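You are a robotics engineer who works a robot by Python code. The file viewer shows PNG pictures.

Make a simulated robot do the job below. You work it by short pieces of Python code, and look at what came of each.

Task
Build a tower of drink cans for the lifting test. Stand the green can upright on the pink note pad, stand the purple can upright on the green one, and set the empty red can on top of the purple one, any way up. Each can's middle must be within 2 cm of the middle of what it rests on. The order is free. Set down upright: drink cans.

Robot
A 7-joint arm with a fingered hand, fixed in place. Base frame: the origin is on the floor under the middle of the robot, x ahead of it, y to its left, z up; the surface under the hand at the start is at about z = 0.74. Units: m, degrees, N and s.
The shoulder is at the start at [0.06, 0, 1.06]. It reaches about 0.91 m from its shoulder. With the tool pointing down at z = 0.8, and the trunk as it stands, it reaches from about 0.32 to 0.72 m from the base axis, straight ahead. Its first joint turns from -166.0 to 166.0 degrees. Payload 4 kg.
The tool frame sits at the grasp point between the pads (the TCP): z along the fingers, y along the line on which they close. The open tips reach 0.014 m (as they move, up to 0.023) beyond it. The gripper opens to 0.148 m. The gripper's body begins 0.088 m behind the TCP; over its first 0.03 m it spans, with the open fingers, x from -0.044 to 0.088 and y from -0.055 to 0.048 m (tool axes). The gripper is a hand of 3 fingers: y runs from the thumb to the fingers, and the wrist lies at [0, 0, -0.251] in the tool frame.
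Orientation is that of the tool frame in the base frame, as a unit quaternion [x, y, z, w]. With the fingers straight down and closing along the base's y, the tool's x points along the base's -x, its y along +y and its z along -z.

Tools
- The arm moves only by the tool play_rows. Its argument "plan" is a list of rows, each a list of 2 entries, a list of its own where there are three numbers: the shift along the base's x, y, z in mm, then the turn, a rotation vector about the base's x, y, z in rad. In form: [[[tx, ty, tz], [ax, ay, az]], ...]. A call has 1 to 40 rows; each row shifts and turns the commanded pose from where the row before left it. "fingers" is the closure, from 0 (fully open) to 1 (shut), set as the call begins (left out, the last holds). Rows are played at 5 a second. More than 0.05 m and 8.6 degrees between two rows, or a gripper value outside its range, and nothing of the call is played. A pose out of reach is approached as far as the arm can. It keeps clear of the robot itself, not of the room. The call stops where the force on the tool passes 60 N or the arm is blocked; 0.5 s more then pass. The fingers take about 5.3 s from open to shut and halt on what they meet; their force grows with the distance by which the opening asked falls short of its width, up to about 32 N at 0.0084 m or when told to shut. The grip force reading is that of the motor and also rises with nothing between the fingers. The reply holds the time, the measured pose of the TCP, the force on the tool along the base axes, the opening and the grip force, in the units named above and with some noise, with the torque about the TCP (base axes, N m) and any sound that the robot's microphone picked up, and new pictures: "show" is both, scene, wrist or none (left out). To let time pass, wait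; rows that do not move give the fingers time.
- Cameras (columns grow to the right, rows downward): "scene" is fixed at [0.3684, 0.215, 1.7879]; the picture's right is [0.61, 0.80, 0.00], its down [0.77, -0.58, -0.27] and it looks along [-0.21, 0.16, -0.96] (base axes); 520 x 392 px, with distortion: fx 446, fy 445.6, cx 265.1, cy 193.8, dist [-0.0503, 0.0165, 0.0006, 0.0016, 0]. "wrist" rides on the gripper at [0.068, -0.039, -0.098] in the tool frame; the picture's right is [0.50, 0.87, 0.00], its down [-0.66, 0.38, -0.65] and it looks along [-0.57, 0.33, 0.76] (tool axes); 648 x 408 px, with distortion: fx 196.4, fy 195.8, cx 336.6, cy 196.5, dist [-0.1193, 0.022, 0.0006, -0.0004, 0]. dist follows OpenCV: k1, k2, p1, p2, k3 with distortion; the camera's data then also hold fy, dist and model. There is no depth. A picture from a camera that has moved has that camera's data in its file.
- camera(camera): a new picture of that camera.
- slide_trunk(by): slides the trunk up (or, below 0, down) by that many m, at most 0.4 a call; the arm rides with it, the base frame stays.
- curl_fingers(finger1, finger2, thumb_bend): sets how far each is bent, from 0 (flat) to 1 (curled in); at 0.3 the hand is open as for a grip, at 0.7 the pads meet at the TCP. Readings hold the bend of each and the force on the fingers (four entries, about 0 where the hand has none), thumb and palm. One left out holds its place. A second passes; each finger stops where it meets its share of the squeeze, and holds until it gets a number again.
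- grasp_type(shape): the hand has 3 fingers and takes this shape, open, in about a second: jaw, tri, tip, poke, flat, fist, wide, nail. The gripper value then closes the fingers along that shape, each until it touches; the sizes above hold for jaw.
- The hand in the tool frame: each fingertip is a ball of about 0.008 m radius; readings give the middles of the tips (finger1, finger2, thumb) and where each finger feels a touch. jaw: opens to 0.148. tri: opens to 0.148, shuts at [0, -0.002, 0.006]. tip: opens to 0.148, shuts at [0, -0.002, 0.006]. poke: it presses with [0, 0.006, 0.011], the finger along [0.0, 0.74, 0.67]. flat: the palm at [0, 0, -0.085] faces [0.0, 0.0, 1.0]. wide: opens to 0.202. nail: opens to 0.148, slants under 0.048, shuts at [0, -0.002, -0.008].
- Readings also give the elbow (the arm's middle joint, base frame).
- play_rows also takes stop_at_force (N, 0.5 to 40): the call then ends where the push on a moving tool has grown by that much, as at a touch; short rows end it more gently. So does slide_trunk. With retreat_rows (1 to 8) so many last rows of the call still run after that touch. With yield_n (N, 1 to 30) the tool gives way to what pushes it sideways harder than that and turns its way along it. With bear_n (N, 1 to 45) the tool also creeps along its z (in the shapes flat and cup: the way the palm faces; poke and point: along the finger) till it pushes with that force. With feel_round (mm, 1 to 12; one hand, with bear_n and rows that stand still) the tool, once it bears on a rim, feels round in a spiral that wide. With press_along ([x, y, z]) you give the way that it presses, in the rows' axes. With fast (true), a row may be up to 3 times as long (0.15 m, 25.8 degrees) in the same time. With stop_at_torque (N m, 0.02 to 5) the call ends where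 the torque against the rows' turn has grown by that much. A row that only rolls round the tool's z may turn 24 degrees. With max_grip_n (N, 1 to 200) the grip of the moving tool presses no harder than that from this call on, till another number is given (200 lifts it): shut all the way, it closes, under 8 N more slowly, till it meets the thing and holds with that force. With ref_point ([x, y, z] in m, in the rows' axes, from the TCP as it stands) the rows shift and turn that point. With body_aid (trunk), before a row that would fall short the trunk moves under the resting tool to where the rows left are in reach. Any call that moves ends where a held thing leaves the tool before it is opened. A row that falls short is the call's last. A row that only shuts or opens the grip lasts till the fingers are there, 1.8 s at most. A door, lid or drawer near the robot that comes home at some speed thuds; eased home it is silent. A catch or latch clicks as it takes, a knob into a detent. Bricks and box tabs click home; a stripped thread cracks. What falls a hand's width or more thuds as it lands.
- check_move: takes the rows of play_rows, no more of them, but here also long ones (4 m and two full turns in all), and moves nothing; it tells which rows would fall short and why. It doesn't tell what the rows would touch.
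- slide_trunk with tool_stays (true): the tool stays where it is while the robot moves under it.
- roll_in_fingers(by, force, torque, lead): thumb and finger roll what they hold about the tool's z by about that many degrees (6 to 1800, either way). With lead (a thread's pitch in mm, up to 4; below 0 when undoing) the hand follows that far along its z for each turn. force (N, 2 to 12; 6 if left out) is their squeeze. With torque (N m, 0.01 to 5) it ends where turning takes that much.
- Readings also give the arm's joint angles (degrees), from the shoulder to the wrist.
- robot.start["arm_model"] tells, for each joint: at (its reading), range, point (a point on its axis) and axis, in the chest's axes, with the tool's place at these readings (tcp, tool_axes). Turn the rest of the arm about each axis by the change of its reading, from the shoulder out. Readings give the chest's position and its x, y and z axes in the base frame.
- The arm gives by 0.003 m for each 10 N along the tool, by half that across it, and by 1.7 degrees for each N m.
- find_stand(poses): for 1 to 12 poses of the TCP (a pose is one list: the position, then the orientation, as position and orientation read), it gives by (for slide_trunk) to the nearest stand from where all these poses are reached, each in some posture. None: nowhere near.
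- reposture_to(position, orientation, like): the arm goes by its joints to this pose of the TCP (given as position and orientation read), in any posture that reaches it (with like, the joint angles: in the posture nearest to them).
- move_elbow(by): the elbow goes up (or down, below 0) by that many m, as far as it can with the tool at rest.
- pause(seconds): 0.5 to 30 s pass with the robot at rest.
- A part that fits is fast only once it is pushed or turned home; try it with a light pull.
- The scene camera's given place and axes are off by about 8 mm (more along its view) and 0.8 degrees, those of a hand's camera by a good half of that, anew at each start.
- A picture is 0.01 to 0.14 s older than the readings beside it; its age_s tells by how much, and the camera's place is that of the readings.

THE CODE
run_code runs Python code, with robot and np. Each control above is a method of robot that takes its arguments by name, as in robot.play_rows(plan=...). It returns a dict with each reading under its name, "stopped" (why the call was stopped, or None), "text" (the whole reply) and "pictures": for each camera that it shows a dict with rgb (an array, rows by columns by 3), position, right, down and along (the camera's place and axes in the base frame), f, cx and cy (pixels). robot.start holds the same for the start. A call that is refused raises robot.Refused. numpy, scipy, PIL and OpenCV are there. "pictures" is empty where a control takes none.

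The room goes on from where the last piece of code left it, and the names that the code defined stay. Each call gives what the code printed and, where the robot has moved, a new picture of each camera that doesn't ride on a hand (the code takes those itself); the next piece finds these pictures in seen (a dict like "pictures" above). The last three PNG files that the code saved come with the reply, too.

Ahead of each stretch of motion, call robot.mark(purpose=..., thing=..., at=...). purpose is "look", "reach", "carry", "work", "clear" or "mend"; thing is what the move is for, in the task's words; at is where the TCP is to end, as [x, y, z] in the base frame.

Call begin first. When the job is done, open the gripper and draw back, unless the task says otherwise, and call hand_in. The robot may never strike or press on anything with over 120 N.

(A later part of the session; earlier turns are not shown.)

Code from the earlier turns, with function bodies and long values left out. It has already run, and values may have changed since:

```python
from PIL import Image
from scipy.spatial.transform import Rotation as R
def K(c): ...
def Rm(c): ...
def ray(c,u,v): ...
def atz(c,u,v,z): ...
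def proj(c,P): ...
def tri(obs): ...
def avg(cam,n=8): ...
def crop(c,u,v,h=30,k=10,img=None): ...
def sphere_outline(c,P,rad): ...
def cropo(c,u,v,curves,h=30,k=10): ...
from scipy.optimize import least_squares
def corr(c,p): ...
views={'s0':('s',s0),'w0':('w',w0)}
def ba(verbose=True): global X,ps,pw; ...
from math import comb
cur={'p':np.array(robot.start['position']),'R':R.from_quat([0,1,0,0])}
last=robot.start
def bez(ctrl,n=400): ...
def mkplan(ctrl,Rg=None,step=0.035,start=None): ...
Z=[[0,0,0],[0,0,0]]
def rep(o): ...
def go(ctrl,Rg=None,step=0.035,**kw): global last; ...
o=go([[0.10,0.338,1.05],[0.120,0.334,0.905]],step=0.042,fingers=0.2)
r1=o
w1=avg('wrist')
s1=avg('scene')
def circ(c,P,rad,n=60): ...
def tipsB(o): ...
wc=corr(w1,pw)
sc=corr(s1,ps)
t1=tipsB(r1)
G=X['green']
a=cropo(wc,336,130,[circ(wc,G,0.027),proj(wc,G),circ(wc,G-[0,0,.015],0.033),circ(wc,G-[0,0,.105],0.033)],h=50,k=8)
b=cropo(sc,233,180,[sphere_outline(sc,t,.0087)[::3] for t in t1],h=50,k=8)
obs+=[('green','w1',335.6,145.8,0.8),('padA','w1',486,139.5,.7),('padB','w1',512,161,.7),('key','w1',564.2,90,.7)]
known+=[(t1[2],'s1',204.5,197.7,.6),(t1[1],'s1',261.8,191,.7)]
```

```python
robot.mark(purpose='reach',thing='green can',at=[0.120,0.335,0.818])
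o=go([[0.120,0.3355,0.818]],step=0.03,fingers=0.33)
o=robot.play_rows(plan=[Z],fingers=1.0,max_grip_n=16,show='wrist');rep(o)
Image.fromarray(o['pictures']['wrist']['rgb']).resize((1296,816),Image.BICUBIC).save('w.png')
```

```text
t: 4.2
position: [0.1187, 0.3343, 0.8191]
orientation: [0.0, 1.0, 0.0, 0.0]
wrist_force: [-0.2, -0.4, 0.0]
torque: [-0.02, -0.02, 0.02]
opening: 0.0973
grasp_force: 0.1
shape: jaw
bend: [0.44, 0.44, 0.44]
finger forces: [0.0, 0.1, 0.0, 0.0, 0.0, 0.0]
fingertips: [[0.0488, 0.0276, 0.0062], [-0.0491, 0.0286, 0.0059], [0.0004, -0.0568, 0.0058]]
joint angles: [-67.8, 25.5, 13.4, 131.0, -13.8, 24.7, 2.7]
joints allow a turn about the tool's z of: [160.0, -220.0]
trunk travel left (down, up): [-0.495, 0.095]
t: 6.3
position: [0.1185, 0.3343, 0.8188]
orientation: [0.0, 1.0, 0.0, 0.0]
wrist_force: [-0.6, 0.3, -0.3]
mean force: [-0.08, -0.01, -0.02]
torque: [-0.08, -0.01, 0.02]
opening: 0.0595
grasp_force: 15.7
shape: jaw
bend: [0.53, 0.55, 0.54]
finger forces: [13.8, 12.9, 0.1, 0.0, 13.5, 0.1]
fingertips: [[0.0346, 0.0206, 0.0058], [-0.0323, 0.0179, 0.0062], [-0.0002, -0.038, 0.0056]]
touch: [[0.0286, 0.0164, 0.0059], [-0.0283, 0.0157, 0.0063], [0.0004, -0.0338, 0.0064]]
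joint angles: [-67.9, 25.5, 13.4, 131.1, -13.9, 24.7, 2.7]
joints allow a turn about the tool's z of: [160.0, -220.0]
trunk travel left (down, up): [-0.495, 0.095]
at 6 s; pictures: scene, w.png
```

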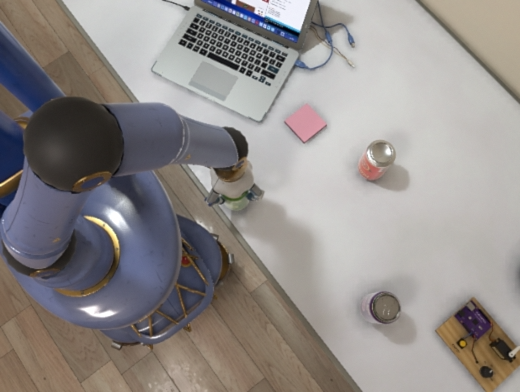

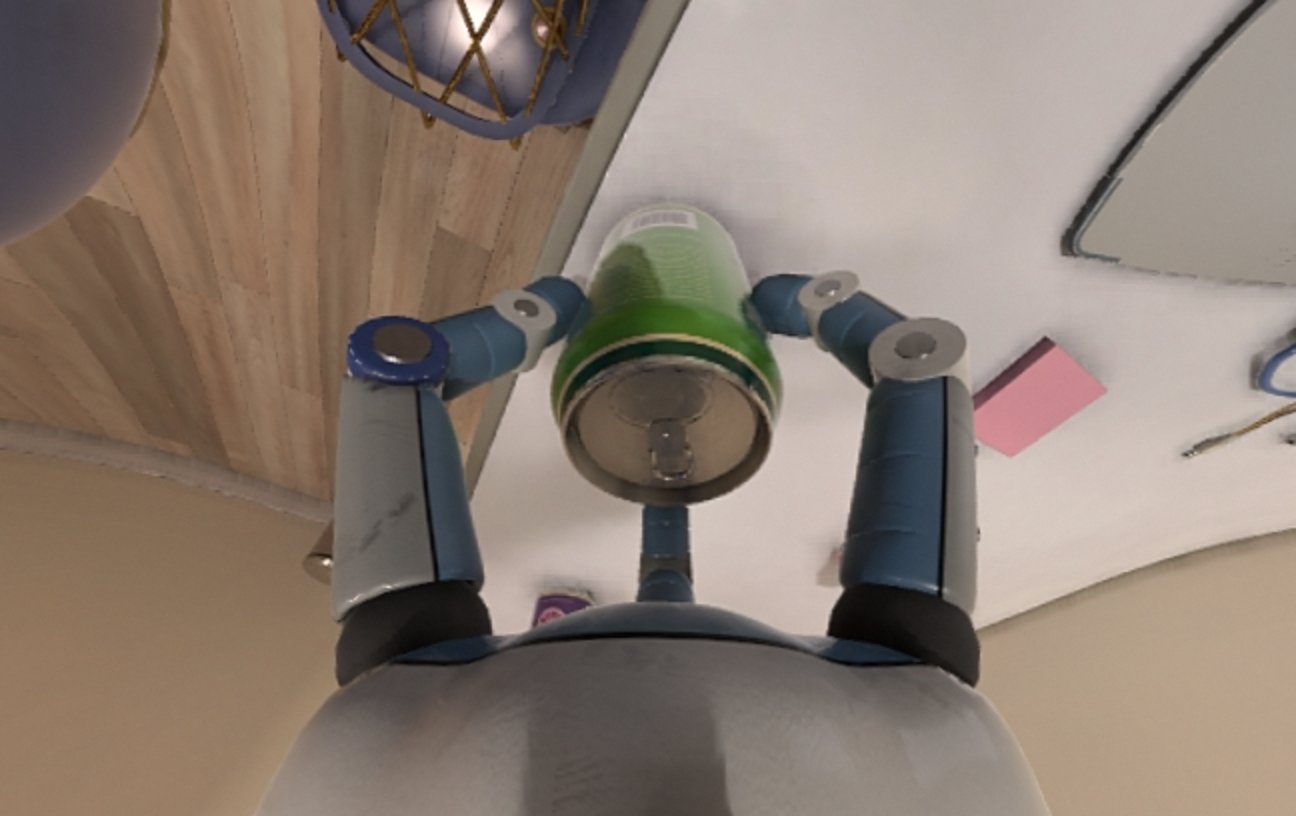

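```python
r2=o;w2=avg('wrist');wc=corr(w2,pw)
pc=np.array([X['pad'+a] for a in 'ABCD'])
a=cropo(wc,518,198,[proj(wc,pc),proj(wc,pc-[0,0,.01])],h=40,k=10)
G=np.array([.1185,.3343,.8515])
b=cropo(wc,334,178,[circ(wc,G,0.027),proj(wc,G),circ(wc,G-[0,0,.015],0.033),circ(wc,G-[0,0,.105],0.033)],h=80,k=5)
Image.fromarray(np.hstack([a,b])).save('w.png')
```

```text
at 6 s; pictures: w.png
```

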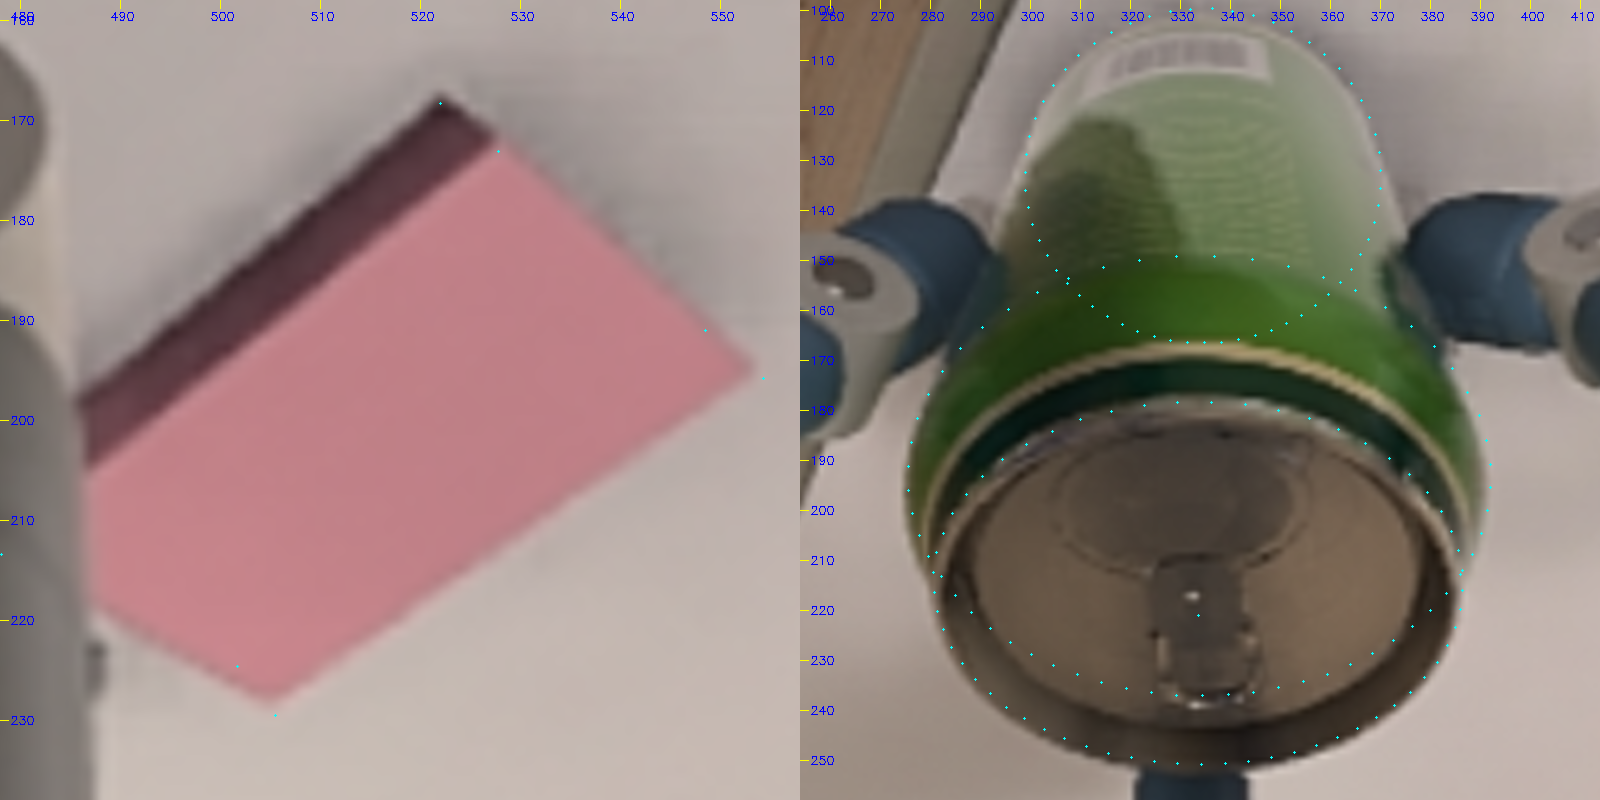

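```python
views['w2']=('w',w2)
obs+=[('padA','w2',528,172,.6),('padB','w2',553.5,194.7,.6),('padC','w2',505.2,228.7,.6)]
ba()
PAD=np.mean([X['pad'+a] for a in 'ABCD'],0)
robot.mark(purpose='carry',thing='green can',at=[PAD[0],PAD[1],0.829])
o=go([[0.120,0.3355,0.91],[PAD[0],PAD[1],0.91],[PAD[0],PAD[1],0.842]],step=0.035,show='wrist')
w3=o['pictures']['wrist']
Image.fromarray(w3['rgb']).resize((1296,816),Image.BICUBIC).save('w.png')
```

```text
chi2 16.26638937980254 dof 44
[0.0031 0.0006 0.0115] [-0.7   0.62  0.31] [ 0.0014  0.0038 -0.0005] [ 0.08  0.52 -0.05]
green [0.1198 0.3352 0.849 ] [0.0009 0.0008 0.0018]
key [-0.0707  0.5778  0.7494] [0.0014 0.0018 0.0019]
laptop [-6.000e-04  5.011e-01  7.443e-01] [0.0021 0.0027 0.0053]
padA [0.035  0.5476 0.7473] [0.0011 0.0014 0.0013]
padB [0.0314 0.6237 0.7471] [0.0013 0.0018 0.0013]
padC [0.1074 0.6276 0.7473] [0.0013 0.0018 0.0013]
padD [0.1096 0.5519 0.7473] [0.0015 0.0016 0.0014]
purple [0.5154 0.426  0.852 ] [0.0021 0.002  0.0029]
red [0.2594 0.6386 0.852 ] [0.0017 0.002  0.0025]
tp1 [-0.1943  0.4156  0.7495] [0.0015 0.0017 0.0045]
tp2 [-0.1007  0.4618  0.7459] [0.0013 0.0017 0.0034]
tp3 [-0.1325  0.5294  0.7501] [0.0014 0.002  0.0036]
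pad [0.0709 0.5877 0.7472] [np.float64(0.0762), np.float64(0.0761), np.float64(0.0757), np.float64(0.0747)]
t: 9.7
position: [0.0691, 0.5886, 0.8404]
orientation: [0.0, 1.0, 0.0, 0.0]
wrist_force: [0.6, -0.2, -3.9]
torque: [-0.01, -0.01, 0.02]
opening: 0.0594
grasp_force: 15.9
shape: jaw
bend: [0.53, 0.55, 0.54]
finger forces: [15.3, 13.6, 0.1, 0.0, 14.6, 0.0]
fingertips: [[0.0339, 0.0183, 0.0061], [-0.0316, 0.0199, 0.0057], [-0.0002, -0.038, 0.0056]]
touch: [[0.03, 0.0174, 0.0064], [-0.0264, 0.0163, 0.0057], [0.0003, -0.0333, 0.0059]]
joint angles: [-81.6, 54.5, 13.7, 67.7, -13.0, 59.2, 6.5]
joints allow a turn about the tool's z of: [190.0, -200.0]
trunk travel left (down, up): [-0.495, 0.095]
at 10 s; pictures: scene, w.png
```

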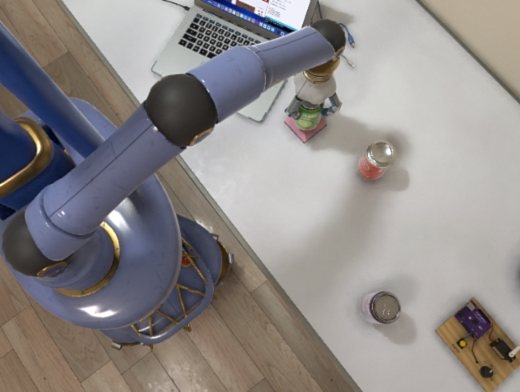

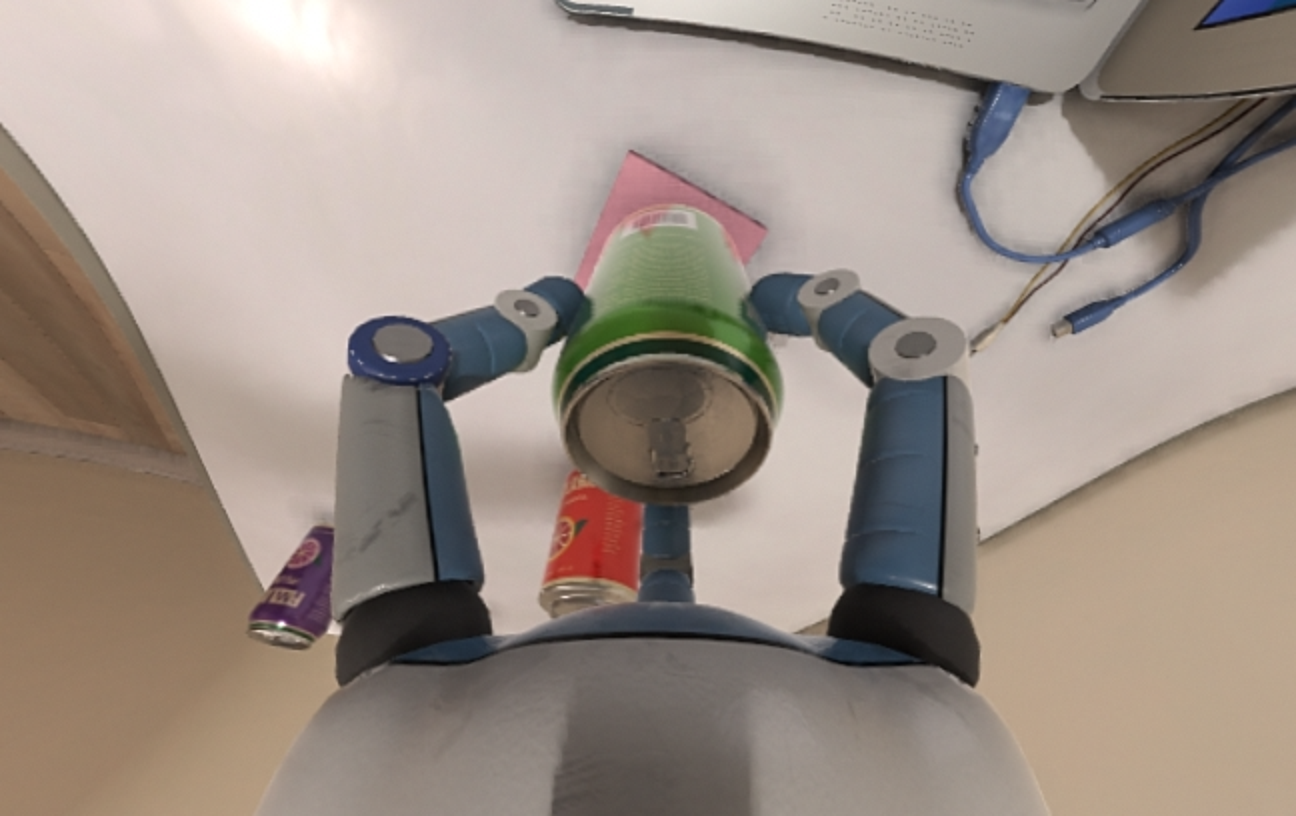

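```python
r3=o;w3=avg('wrist');wc=corr(w3,pw)
pc=np.array([X['pad'+a] for a in 'ABCD'])
a=cropo(wc,340,115,[proj(wc,pc)],h=50,k=8)
b=cropo(wc,145,305,[circ(wc,X['purple'],0.027)],h=40,k=10)
Image.fromarray(np.hstack([a,b])).save('w.png')
print(atz(wc,315.3,76,.7472),atz(wc,383.5,114.8,.7472))
```

```text
[0.03538203 0.54771587 0.7472    ] [0.03244933 0.62130733 0.7472    ]
at 10 s; pictures: w.png
```

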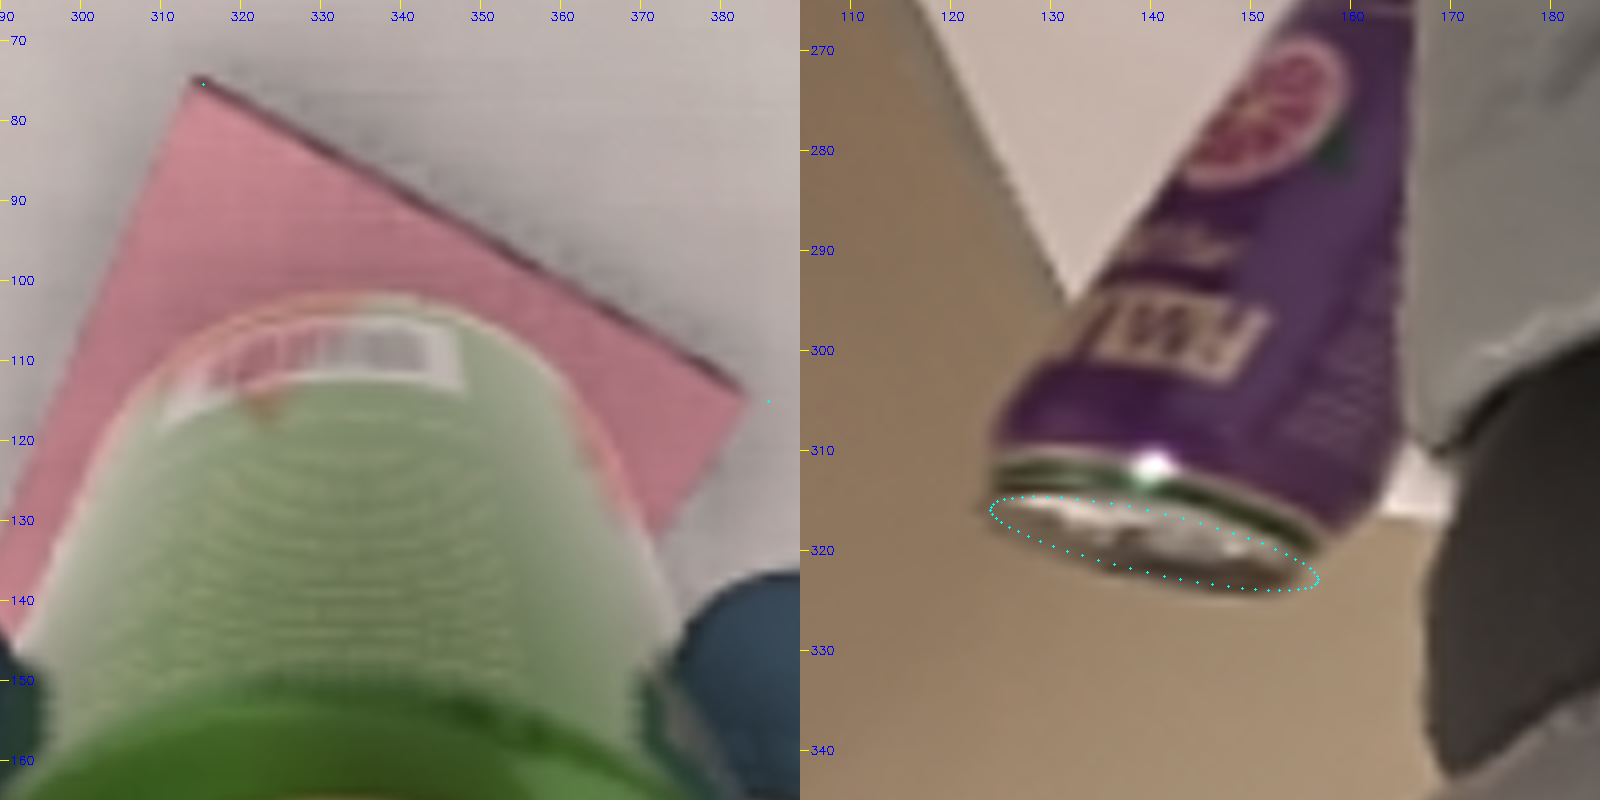

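```python
robot.mark(purpose='carry',thing='green can',at=[0.071,0.5864,0.829])
plan=[[[1.2,-1.4,-4],[0,0,0]],[[.6,-.8,-3],[0,0,0]],[[0,0,-2],[0,0,0]]]+[[[0,0,-1.2],[0,0,0]]]*8
o=robot.play_rows(plan=plan,stop_at_force=3);rep(o);print(o['stopped'])
```

```text
t: 12.0
position: [0.0715, 0.5863, 0.8286]
orientation: [0.0, 1.0, 0.0, 0.0]
wrist_force: [-0.1, -1.1, -2.0]
torque: [0.0, 0.02, -0.01]
opening: 0.0596
grasp_force: 15.6
shape: jaw
bend: [0.53, 0.55, 0.54]
finger forces: [16.0, 15.2, 0.1, 0.1, 15.2, 0.0]
fingertips: [[0.0344, 0.0197, 0.0061], [-0.0316, 0.0199, 0.0057], [0.0001, -0.0367, 0.0064]]
touch: [[0.0297, 0.0161, 0.0064], [-0.0273, 0.0155, 0.0059], [0.0001, -0.0322, 0.0058]]
joint angles: [-81.3, 55.1, 13.6, 68.9, -13.2, 57.4, 6.4]
joints allow a turn about the tool's z of: [190.0, -200.0]
trunk travel left (down, up): [-0.496, 0.094]
stopped in row 9: the force on the tool changed by as much as was asked; the commanded pose now lies on the row's line, as far along as the tool got
stopped in row 9: the force on the tool changed by as much as was asked; the commanded pose now lies on the row's line, as far along as the tool got
at 12 s; pictures: scene
```

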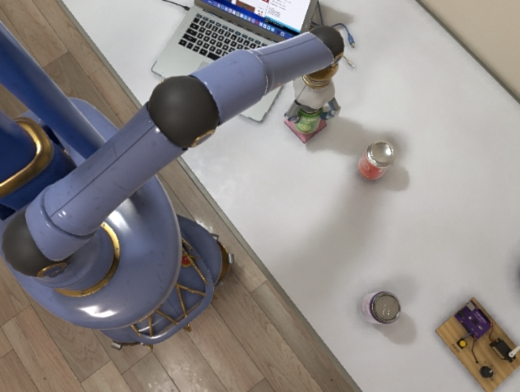

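```python
def rounded(W,rad):
    W=np.array(W,float);out=[W[0]]
    for i in range(1,len(W)-1):
        a=W[i-1]-W[i];b=W[i+1]-W[i];la,lb=np.linalg.norm(a),np.linalg.norm(b)
        ra,rb=rad[i-1]
        out+=list(bez([W[i]+a/la*min(ra,la),W[i],W[i]+b/lb*min(rb,lb)],60))
    out.append(W[-1]);return np.array(out)
def mkplan2(W,rad,Rg=None,step=0.035,rwin=(0,1),start=None):
    st=start or cur
    C=rounded([st['p']]+list(W),rad);L=np.r_[0,np.cumsum(np.linalg.norm(np.diff(C,axis=0),axis=1))]
    rv=np.zeros(3) if Rg is None else (Rg*st['R'].inv()).as_rotvec()
    n=int(max(2,np.ceil(1.5*L[-1]/step)))
    t=np.linspace(0,1,n+1);e=3*t**2-2*t**3
    u=np.clip((t-rwin[0])/(rwin[1]-rwin[0]),0,1);g=3*u**2-2*u**3
    P=np.array([np.interp(e*L[-1],L,C[:,i]) for i in range(3)]).T
    return [[((P[i+1]-P[i])*1000).tolist(),(rv*(g[i+1]-g[i])).tolist()] for i in range(n)],P
def go2(W,rad,Rg=None,step=0.035,rwin=(0,1),**kw):
    global last
    plan,P=mkplan2(W,rad,Rg,step,rwin)
    last=robot.play_rows(plan=plan,**kw)
    cur['p']=np.array(last['position']) if last['stopped'] else P[-1]
    if Rg is not None: cur['R']=Rg
    rep(last);return last
cur['p']=np.array(o['position']);GP=cur['p'].copy()
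robot.mark(purpose='clear',thing='green can',at=[GP[0],GP[1],0.89])
o=robot.play_rows(plan=[Z],fingers=0.28,show='wrist');rep(o);w4=o['pictures']['wrist']
assert o['opening']>0.09
robot.mark(purpose='reach',thing='purple can',at=[0.5154,0.426,0.818])
o=go2([[GP[0],GP[1],0.935],[0.5154,0.426,0.935],[0.5154,0.426,0.90]],[(.055,.08),(.10,.035)],step=0.046)
r5=o;w5=avg('wrist');s5=avg('scene')
Image.fromarray(np.vstack([w4['rgb'],w5['rgb']])).resize((972,1224),Image.BICUBIC).save('w.png')
wc=corr(w5,pw);sc=corr(s5,ps);P=X['purple'];G=np.array([GP[0],GP[1],.862])
a=cropo(wc,336,130,[circ(wc,P,0.027),proj(wc,P),circ(wc,P-[0,0,.015],0.033)],h=50,k=8)
b=cropo(sc,308,115,[circ(sc,G,0.027),proj(sc,pc)],h=40,k=10)
Image.fromarray(np.hstack([a,b])).save('s.png')
```

```text
t: 13.8
position: [0.0716, 0.5855, 0.8267]
orientation: [0.0, 1.0, 0.0, 0.0]
wrist_force: [0.5, 0.3, 0.7]
mean force: [-0.42, 0.09, -0.23]
torque: [0.04, -0.02, 0.01]
opening: 0.1063
grasp_force: 0.1
shape: jaw
bend: [0.41, 0.41, 0.42]
finger forces: [0.0, 0.0, 0.0, 0.0, 0.1, 0.0]
fingertips: [[0.0532, 0.0297, 0.0062], [-0.0525, 0.0299, 0.0063], [0.0002, -0.0614, 0.0067]]
joint angles: [-81.2, 55.1, 13.6, 69.0, -13.2, 57.3, 6.3]
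joints allow a turn about the tool's z of: [190.0, -200.0]
trunk travel left (down, up): [-0.496, 0.094]
t: 17.8
position: [0.5147, 0.4256, 0.8987]
orientation: [0.0, 1.0, 0.0, -0.001]
wrist_force: [0.6, -0.2, 0.3]
torque: [-0.03, -0.01, 0.05]
opening: 0.1064
grasp_force: 0.0
shape: jaw
bend: [0.41, 0.41, 0.41]
finger forces: [0.0, 0.0, 0.0, 0.1, 0.0, 0.1]
fingertips: [[0.0532, 0.0297, 0.0062], [-0.0525, 0.0299, 0.0063], [0.0002, -0.0614, 0.0067]]
joint angles: [-37.7, 58.0, 12.9, 49.7, -11.4, 73.3, -42.1]
joints allow a turn about the tool's z of: [230.0, -140.0]
trunk travel left (down, up): [-0.496, 0.094]
at 18 s; pictures: scene, w.png, s.png
```

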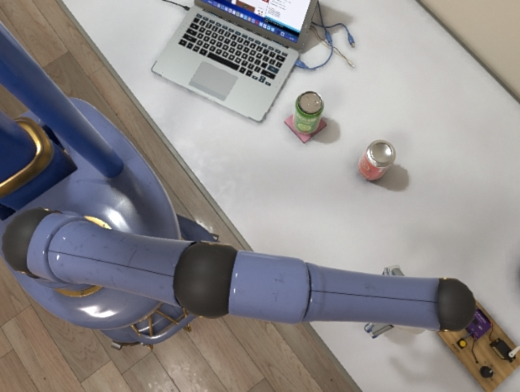

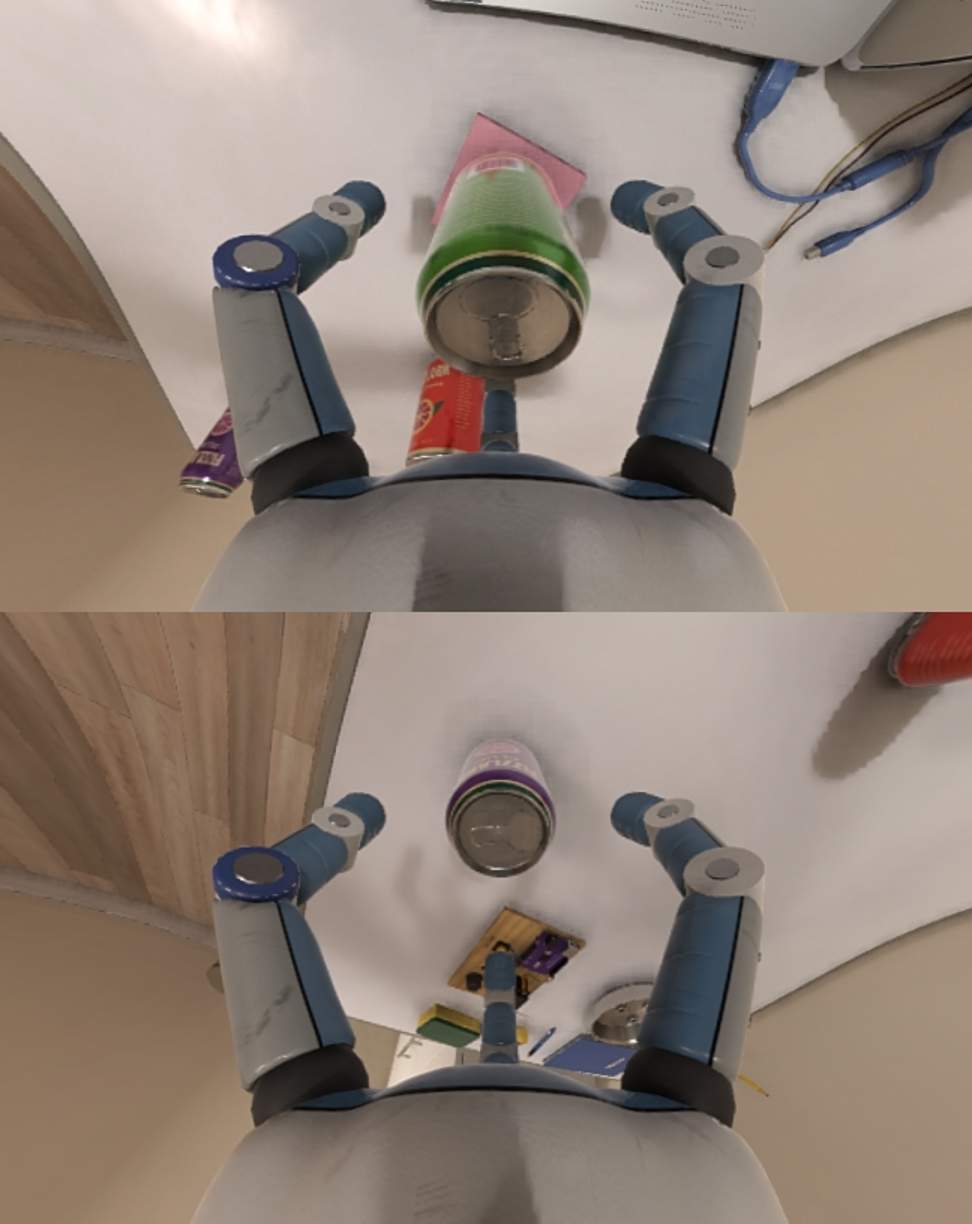

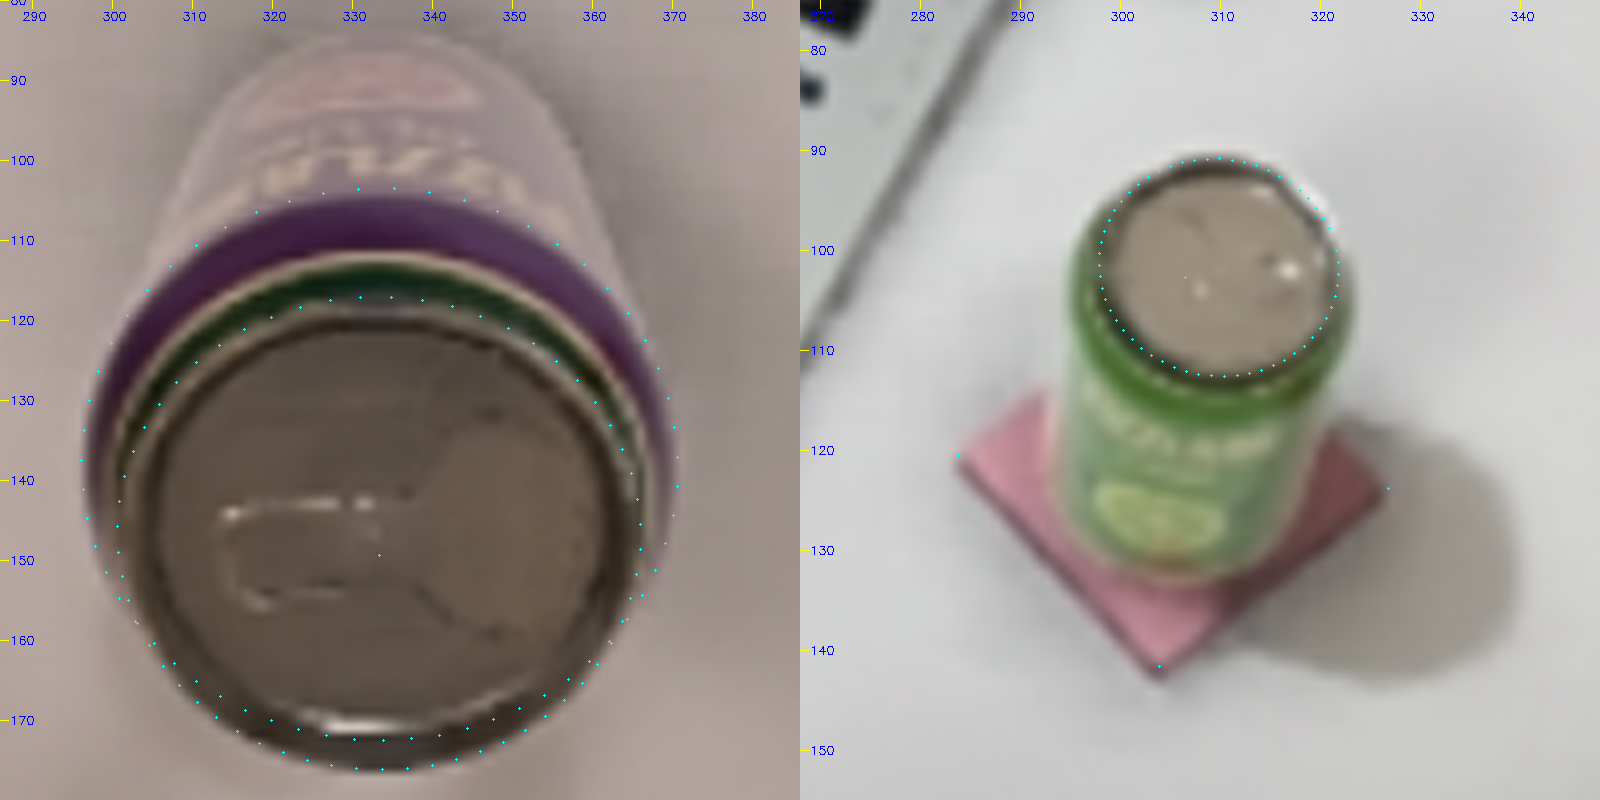

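```python
robot.mark(purpose='reach',thing='purple can',at=[0.5156,0.426,0.819])
o=go([[0.516,0.4262,0.8195]],step=0.03,fingers=0.36)
o=robot.play_rows(plan=[Z],fingers=1.0,max_grip_n=16,show='wrist');rep(o)
r6=o;w6=avg('wrist');wc=corr(w6,pw)
P=np.array([*o['position'][:2],.852])
Image.fromarray(cropo(wc,334,178,[circ(wc,P,0.027),proj(wc,P),circ(wc,P-[0,0,.015],0.033),circ(wc,P-[0,0,.105],0.033)],h=90,k=5)).save('w.png')
```

```text
t: 19.2
position: [0.5181, 0.4245, 0.8179]
orientation: [0.0, 1.0, 0.0, 0.0]
wrist_force: [0.3, -0.1, 0.1]
torque: [0.02, -0.02, 0.0]
opening: 0.0937
grasp_force: 0.0
shape: jaw
bend: [0.44, 0.45, 0.45]
finger forces: [0.0, 0.0, 0.0, 0.0, 0.0, 0.0]
fingertips: [[0.0473, 0.0271, 0.0056], [-0.0483, 0.0277, 0.0059], [-0.0002, -0.0547, 0.0054]]
joint angles: [-37.6, 64.0, 12.3, 52.3, -12.2, 64.7, -41.7]
joints allow a turn about the tool's z of: [240.0, -140.0]
trunk travel left (down, up): [-0.496, 0.094]
t: 22.2
position: [0.518, 0.4246, 0.8175]
orientation: [0.0, 1.0, 0.0, 0.0]
wrist_force: [0.2, -0.2, 0.5]
mean force: [0.19, -0.27, 0.04]
torque: [-0.02, -0.03, 0.05]
opening: 0.061
grasp_force: 16.0
shape: jaw
bend: [0.52, 0.56, 0.53]
finger forces: [14.0, 13.5, 0.0, 0.0, 13.4, 0.1]
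fingertips: [[0.0354, 0.021, 0.0067], [-0.0299, 0.0168, 0.005], [0.0, -0.0384, 0.0051]]
touch: [[0.0319, 0.0174, 0.0052], [-0.0256, 0.0146, 0.006], [0.0019, -0.033, 0.0053]]
joint angles: [-37.6, 64.1, 12.3, 52.2, -12.2, 64.7, -41.7]
joints allow a turn about the tool's z of: [240.0, -140.0]
trunk travel left (down, up): [-0.496, 0.094]
at 22 s; pictures: scene, w.png
```

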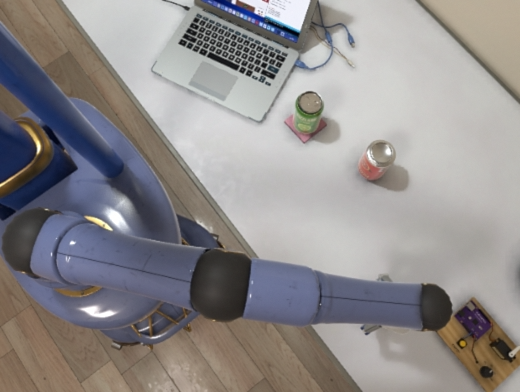

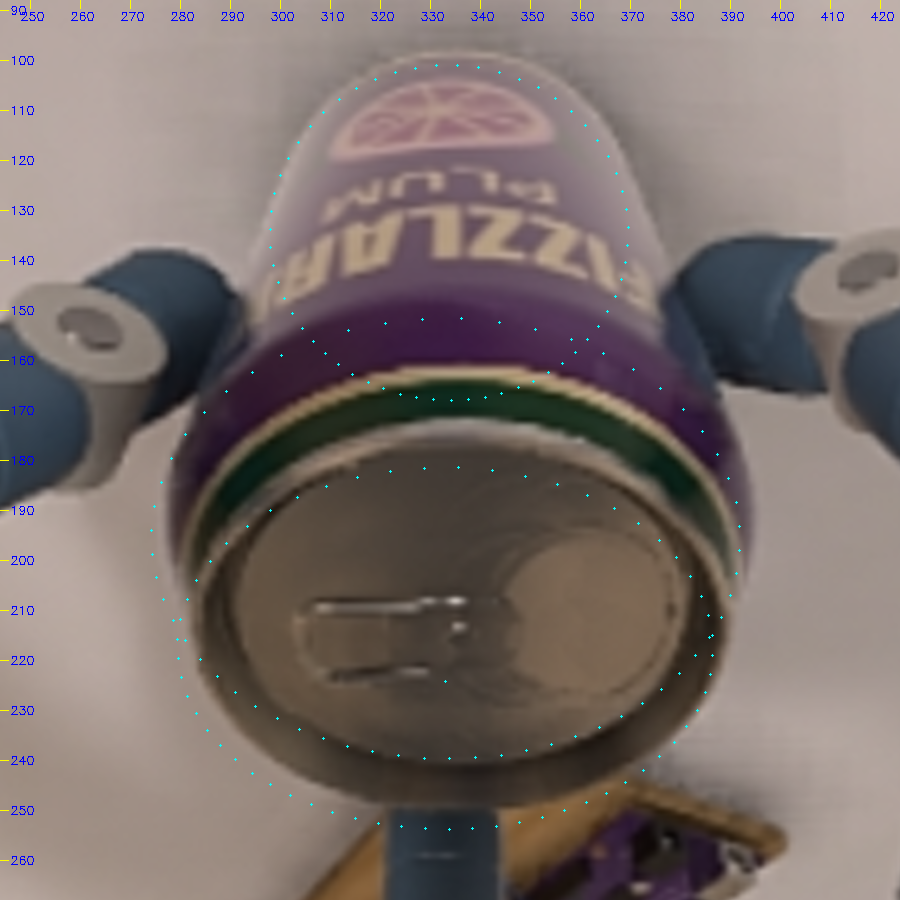

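```python
T=np.array([0.0715+0.0025,0.5862])
robot.mark(purpose='carry',thing='purple can',at=[T[0],T[1],0.941])
o=go2([[0.516,0.4262,0.985],[T[0],T[1],0.985],[T[0],T[1],0.958]],[(.14,.2),(.08,.027)],step=0.04)
r7=o;w7=avg('wrist');s7=avg('scene');wc=corr(w7,pw);sc=corr(s7,ps)
P=np.array(o['position'])+[-.0027,.0003,.0345]
G=np.array([0.0715,0.5863,.862])
a=cropo(wc,334,170,[circ(wc,P,0.027),proj(wc,P),circ(wc,P-[0,0,.015],0.033),circ(wc,P-[0,0,.105],0.033),proj(wc,pc)],h=100,k=4)
b=cropo(sc,312,100,[circ(sc,G,0.027),proj(sc,pc)],h=50,k=8)
Image.fromarray(np.hstack([a,b])).save('s.png')
Image.fromarray(w7['rgb']).resize((1296,816),Image.BICUBIC).save('w.png')
```

```text
t: 26.9
position: [0.0739, 0.5849, 0.9573]
orientation: [0.0, 1.0, 0.0, 0.001]
wrist_force: [0.1, -0.6, -3.5]
torque: [0.01, -0.01, -0.01]
opening: 0.0603
grasp_force: 15.8
shape: jaw
bend: [0.51, 0.58, 0.53]
finger forces: [17.4, 10.4, 0.0, 0.0, 15.7, 0.0]
fingertips: [[0.0387, 0.0214, 0.0057], [-0.0264, 0.0164, 0.0052], [0.0, -0.0384, 0.0051]]
touch: [[0.0342, 0.0175, 0.0062], [-0.0211, 0.0146, 0.0049], [0.0018, -0.0332, 0.005]]
joint angles: [-79.6, 46.4, 17.6, 62.0, -13.3, 73.5, 5.8]
joints allow a turn about the tool's z of: [190.0, -190.0]
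trunk travel left (down, up): [-0.496, 0.094]
at 27 s; pictures: scene, s.png, w.png
```

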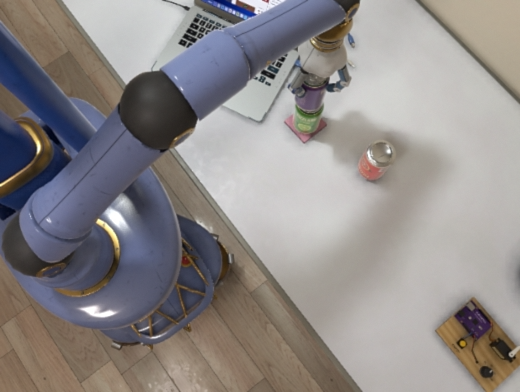

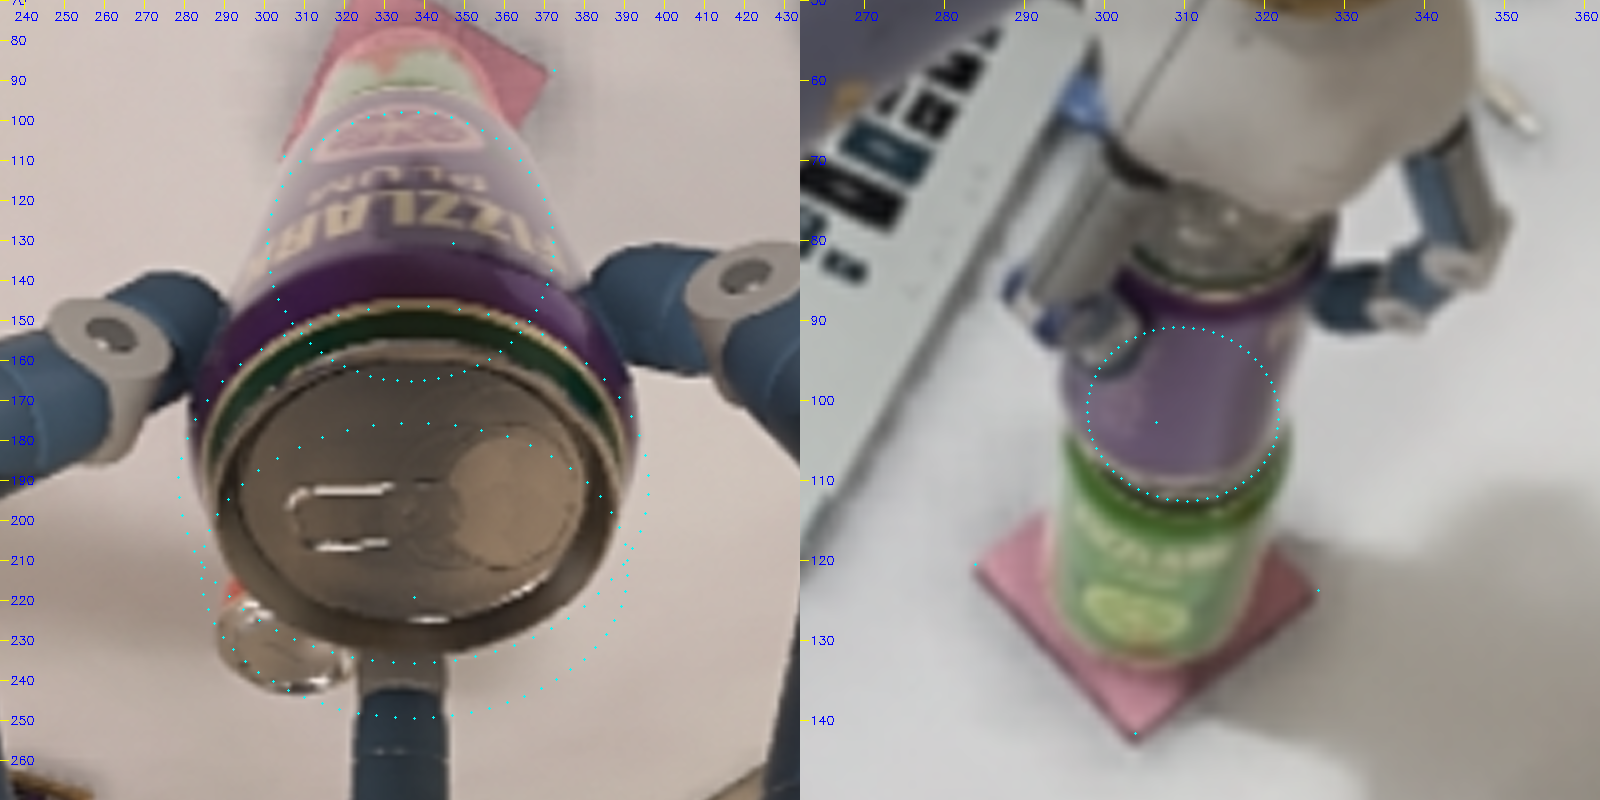

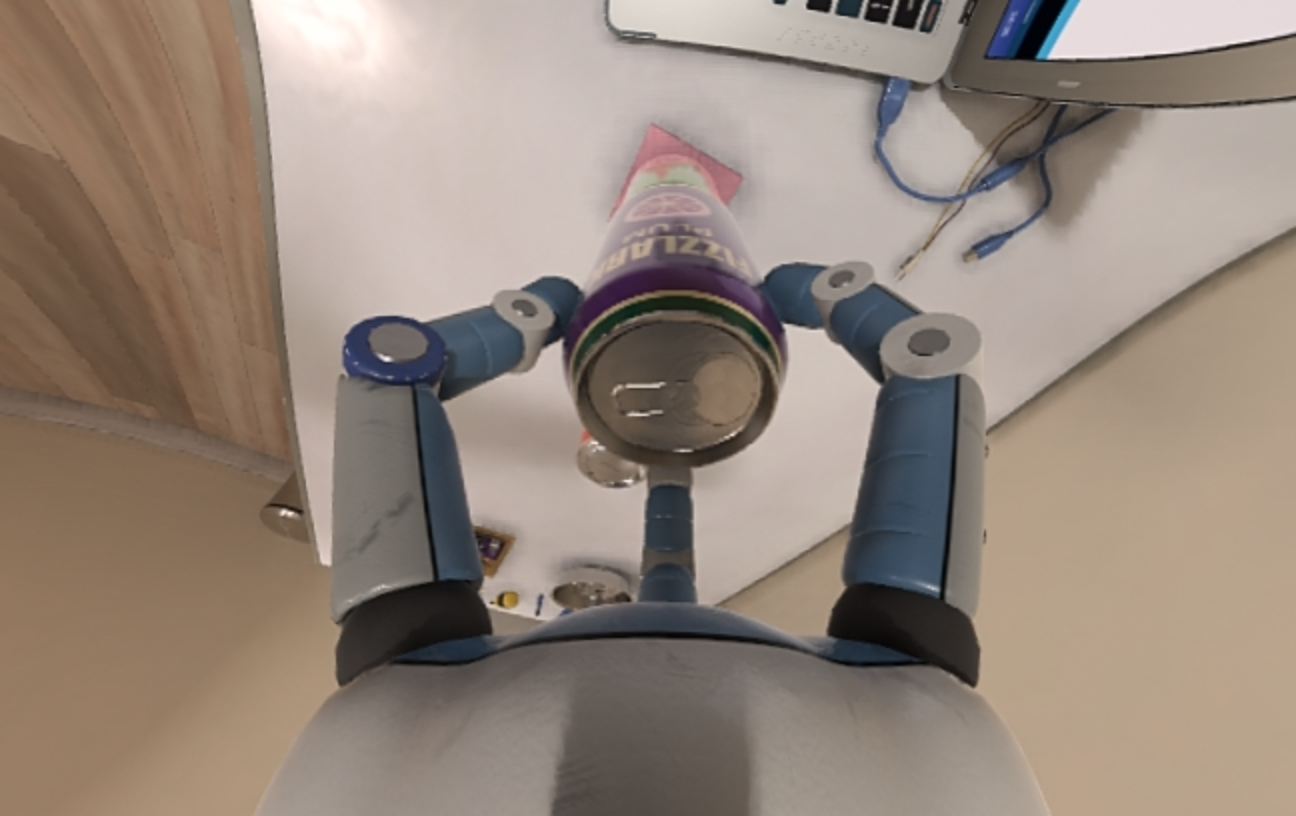

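```python
Image.fromarray(np.hstack([crop(w6,336,170,85,6)[:,130:890],crop(w7,336,170,85,6)[:,130:890]])).save('w.png')
from scipy.ndimage import map_coordinates, gaussian_filter
def ring(P,Rc,rad,dz,ang): return P+Rc.apply(np.c_[rad*np.cos(ang),rad*np.sin(ang),dz+0*ang])
wc6=corr(w6,pw);wc7=corr(w7,pw)
P6=np.array([.5147,.4248,.8515])
ang=np.linspace(0,2*np.pi,80)
I=R.identity()
Image.fromarray(cropo(wc6,336,170,[proj(wc6,ring(P6,I,a,b,ang)) for a,b in[(.0272,0),(.033,-.016),(.033,-.105)]],h=85,k=6)).save('s.png')
```

```text
at 27 s; pictures: w.png, s.png
```

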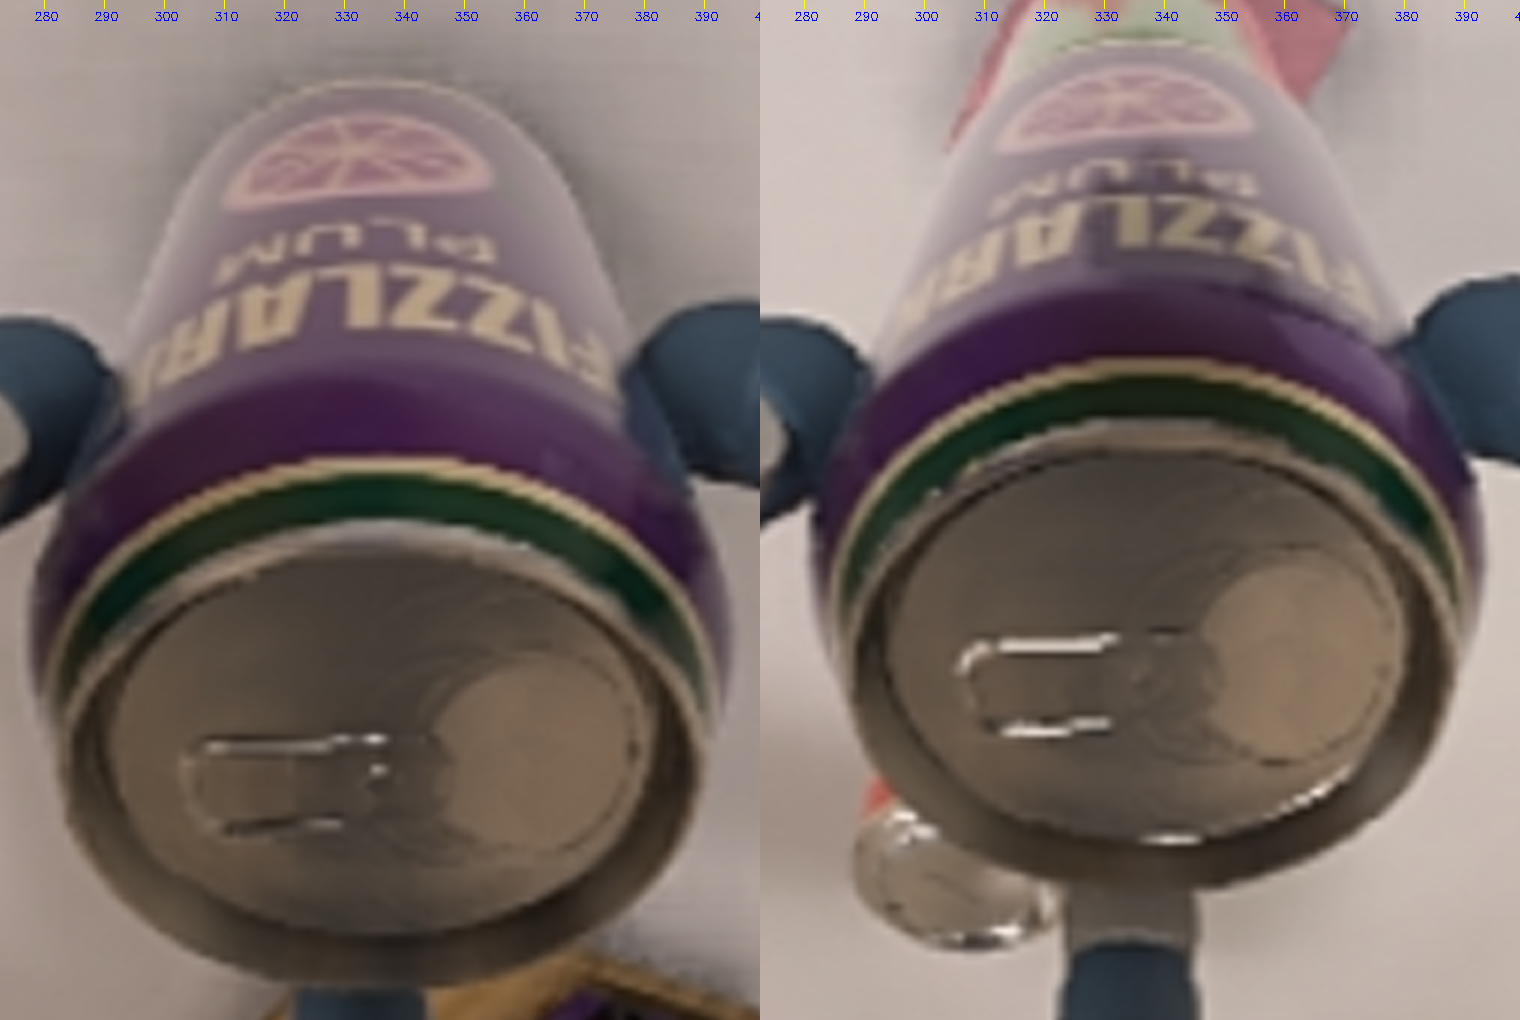

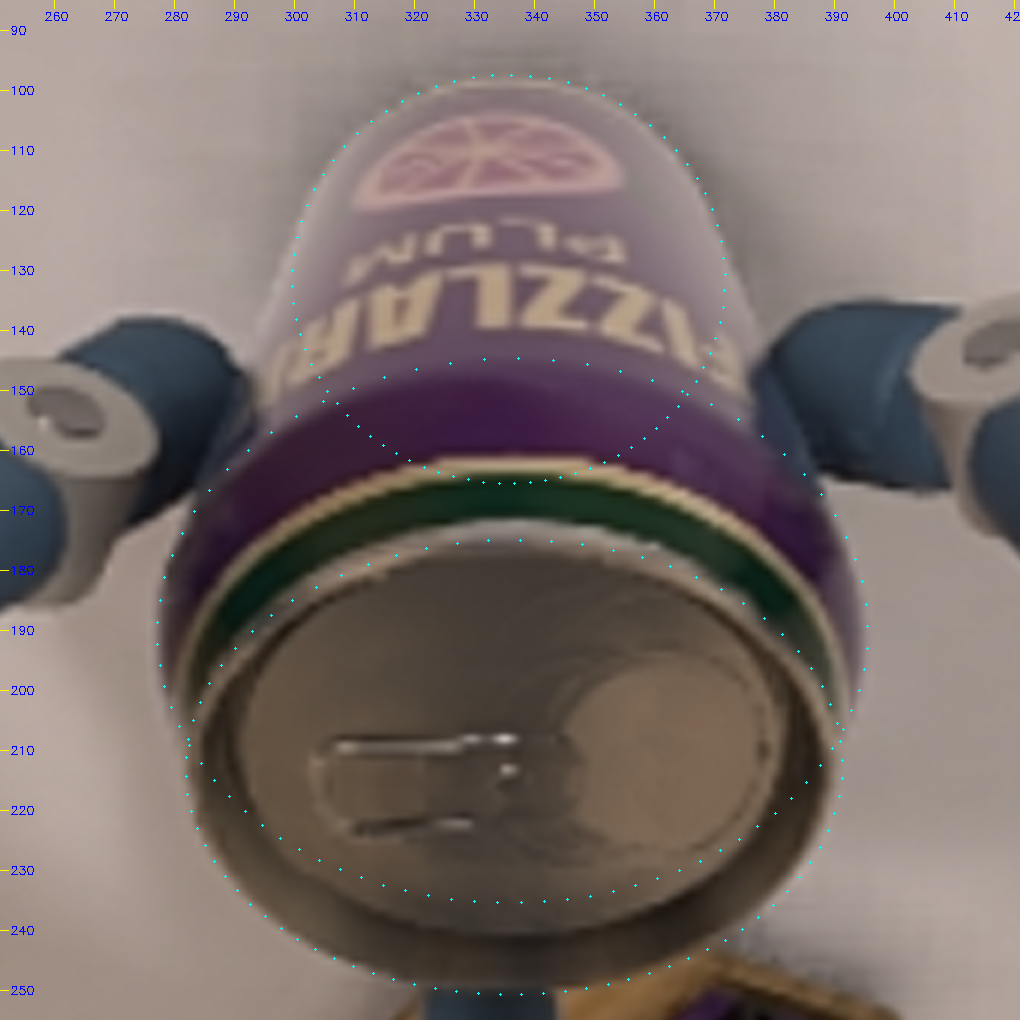

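```python
L=lambda x,y:(251+(x+130)/6,85+y/6)
Rr=lambda x,y:(251+(x-630)/6,85+y/6)
def oncyl(c,uv,P,rad):
    d=ray(c,*uv);o_=c['position']-P
    a=d[:2]@d[:2];b=o_[:2]@d[:2];cc=o_[:2]@o_[:2]-rad**2
    return o_+d*(-b-np.sqrt(b*b-a*cc))/a
P6=np.array([.515,.4248,.8507])
prs=[((222,210),(997,150)),((493,187),(1254,128)),((352,152),(1124,100)),((347,268),(1116,200)),((360,330),(1126,246)),((287,338),(1055,255)),((368,83),(1137,42))]
M=np.array([oncyl(wc6,L(*a),P6,.033) for a,b in prs]);U=np.array([Rr(*b) for a,b in prs]);print(M.round(4))
an=np.linspace(0,2*np.pi,720)
def ext(c,P,Rc):
    q_=proj(c,ring(P,Rc,.0272,0,an));return np.array([q_[:,0].min(),q_[:,0].max(),q_[:,1].min(),q_[:,1].max()])
e6=ext(wc6,P6,I);print(e6,L(65,533),L(704,989))
e7=e6+np.array([851-760-65,1456-760-704,433-533,890-989])/6
def f(x):
    Rc=R.from_rotvec(x[3:]);return np.r_[(proj(wc7,x[:3]+Rc.apply(M))-U).ravel(),2*(ext(wc7,x[:3],Rc)-e7)]
oo=least_squares(f,[.07,.585,.985,0,0,0],x_scale=.01);x=oo.x;Rc=R.from_rotvec(x[3:])
print(x[:3].round(4),np.degrees(x[3:]).round(2),oo.fun.round(1));print('bottom',x[:3]+Rc.apply([0,0,-.115]),'grip',x[:3]+Rc.apply([0,0,-.037]))
Image.fromarray(cropo(sc,312,100,[proj(sc,ring(x[:3],Rc,a,b,ang)) for a,b in[(.0272,0),(.033,-.016),(.033,-.105)]],h=40,k=12)).save('s.png')
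```

```text
[[-0.0151 -0.0293 -0.0649]
 [-0.0327 -0.0044 -0.0646]
 [-0.0268 -0.0192 -0.0696]
 [-0.0269 -0.0192 -0.0345]
 [-0.0276 -0.0181 -0.0211]
 [-0.0239 -0.0228 -0.0215]
 [-0.0278 -0.0178 -0.1009]]
[282.08901353 390.69114271 174.43680159 249.87562708] (283.5, 173.83333333333331) (390.0, 249.83333333333334)
[0.0681 0.5836 0.9825] [0.04 0.77 0.74] [-0.   0.7  0.4  0.1 -0.5 -0.4 -0.2 -0.3  0.1  0.8  0.5  0.8  0.1 -1.
  0.1 -0.3 -0.8  0.4]
bottom [0.06660242 0.58362715 0.8675019 ] grip [0.06764422 0.58357889 0.94549493]
at 27 s; pictures: s.png
```

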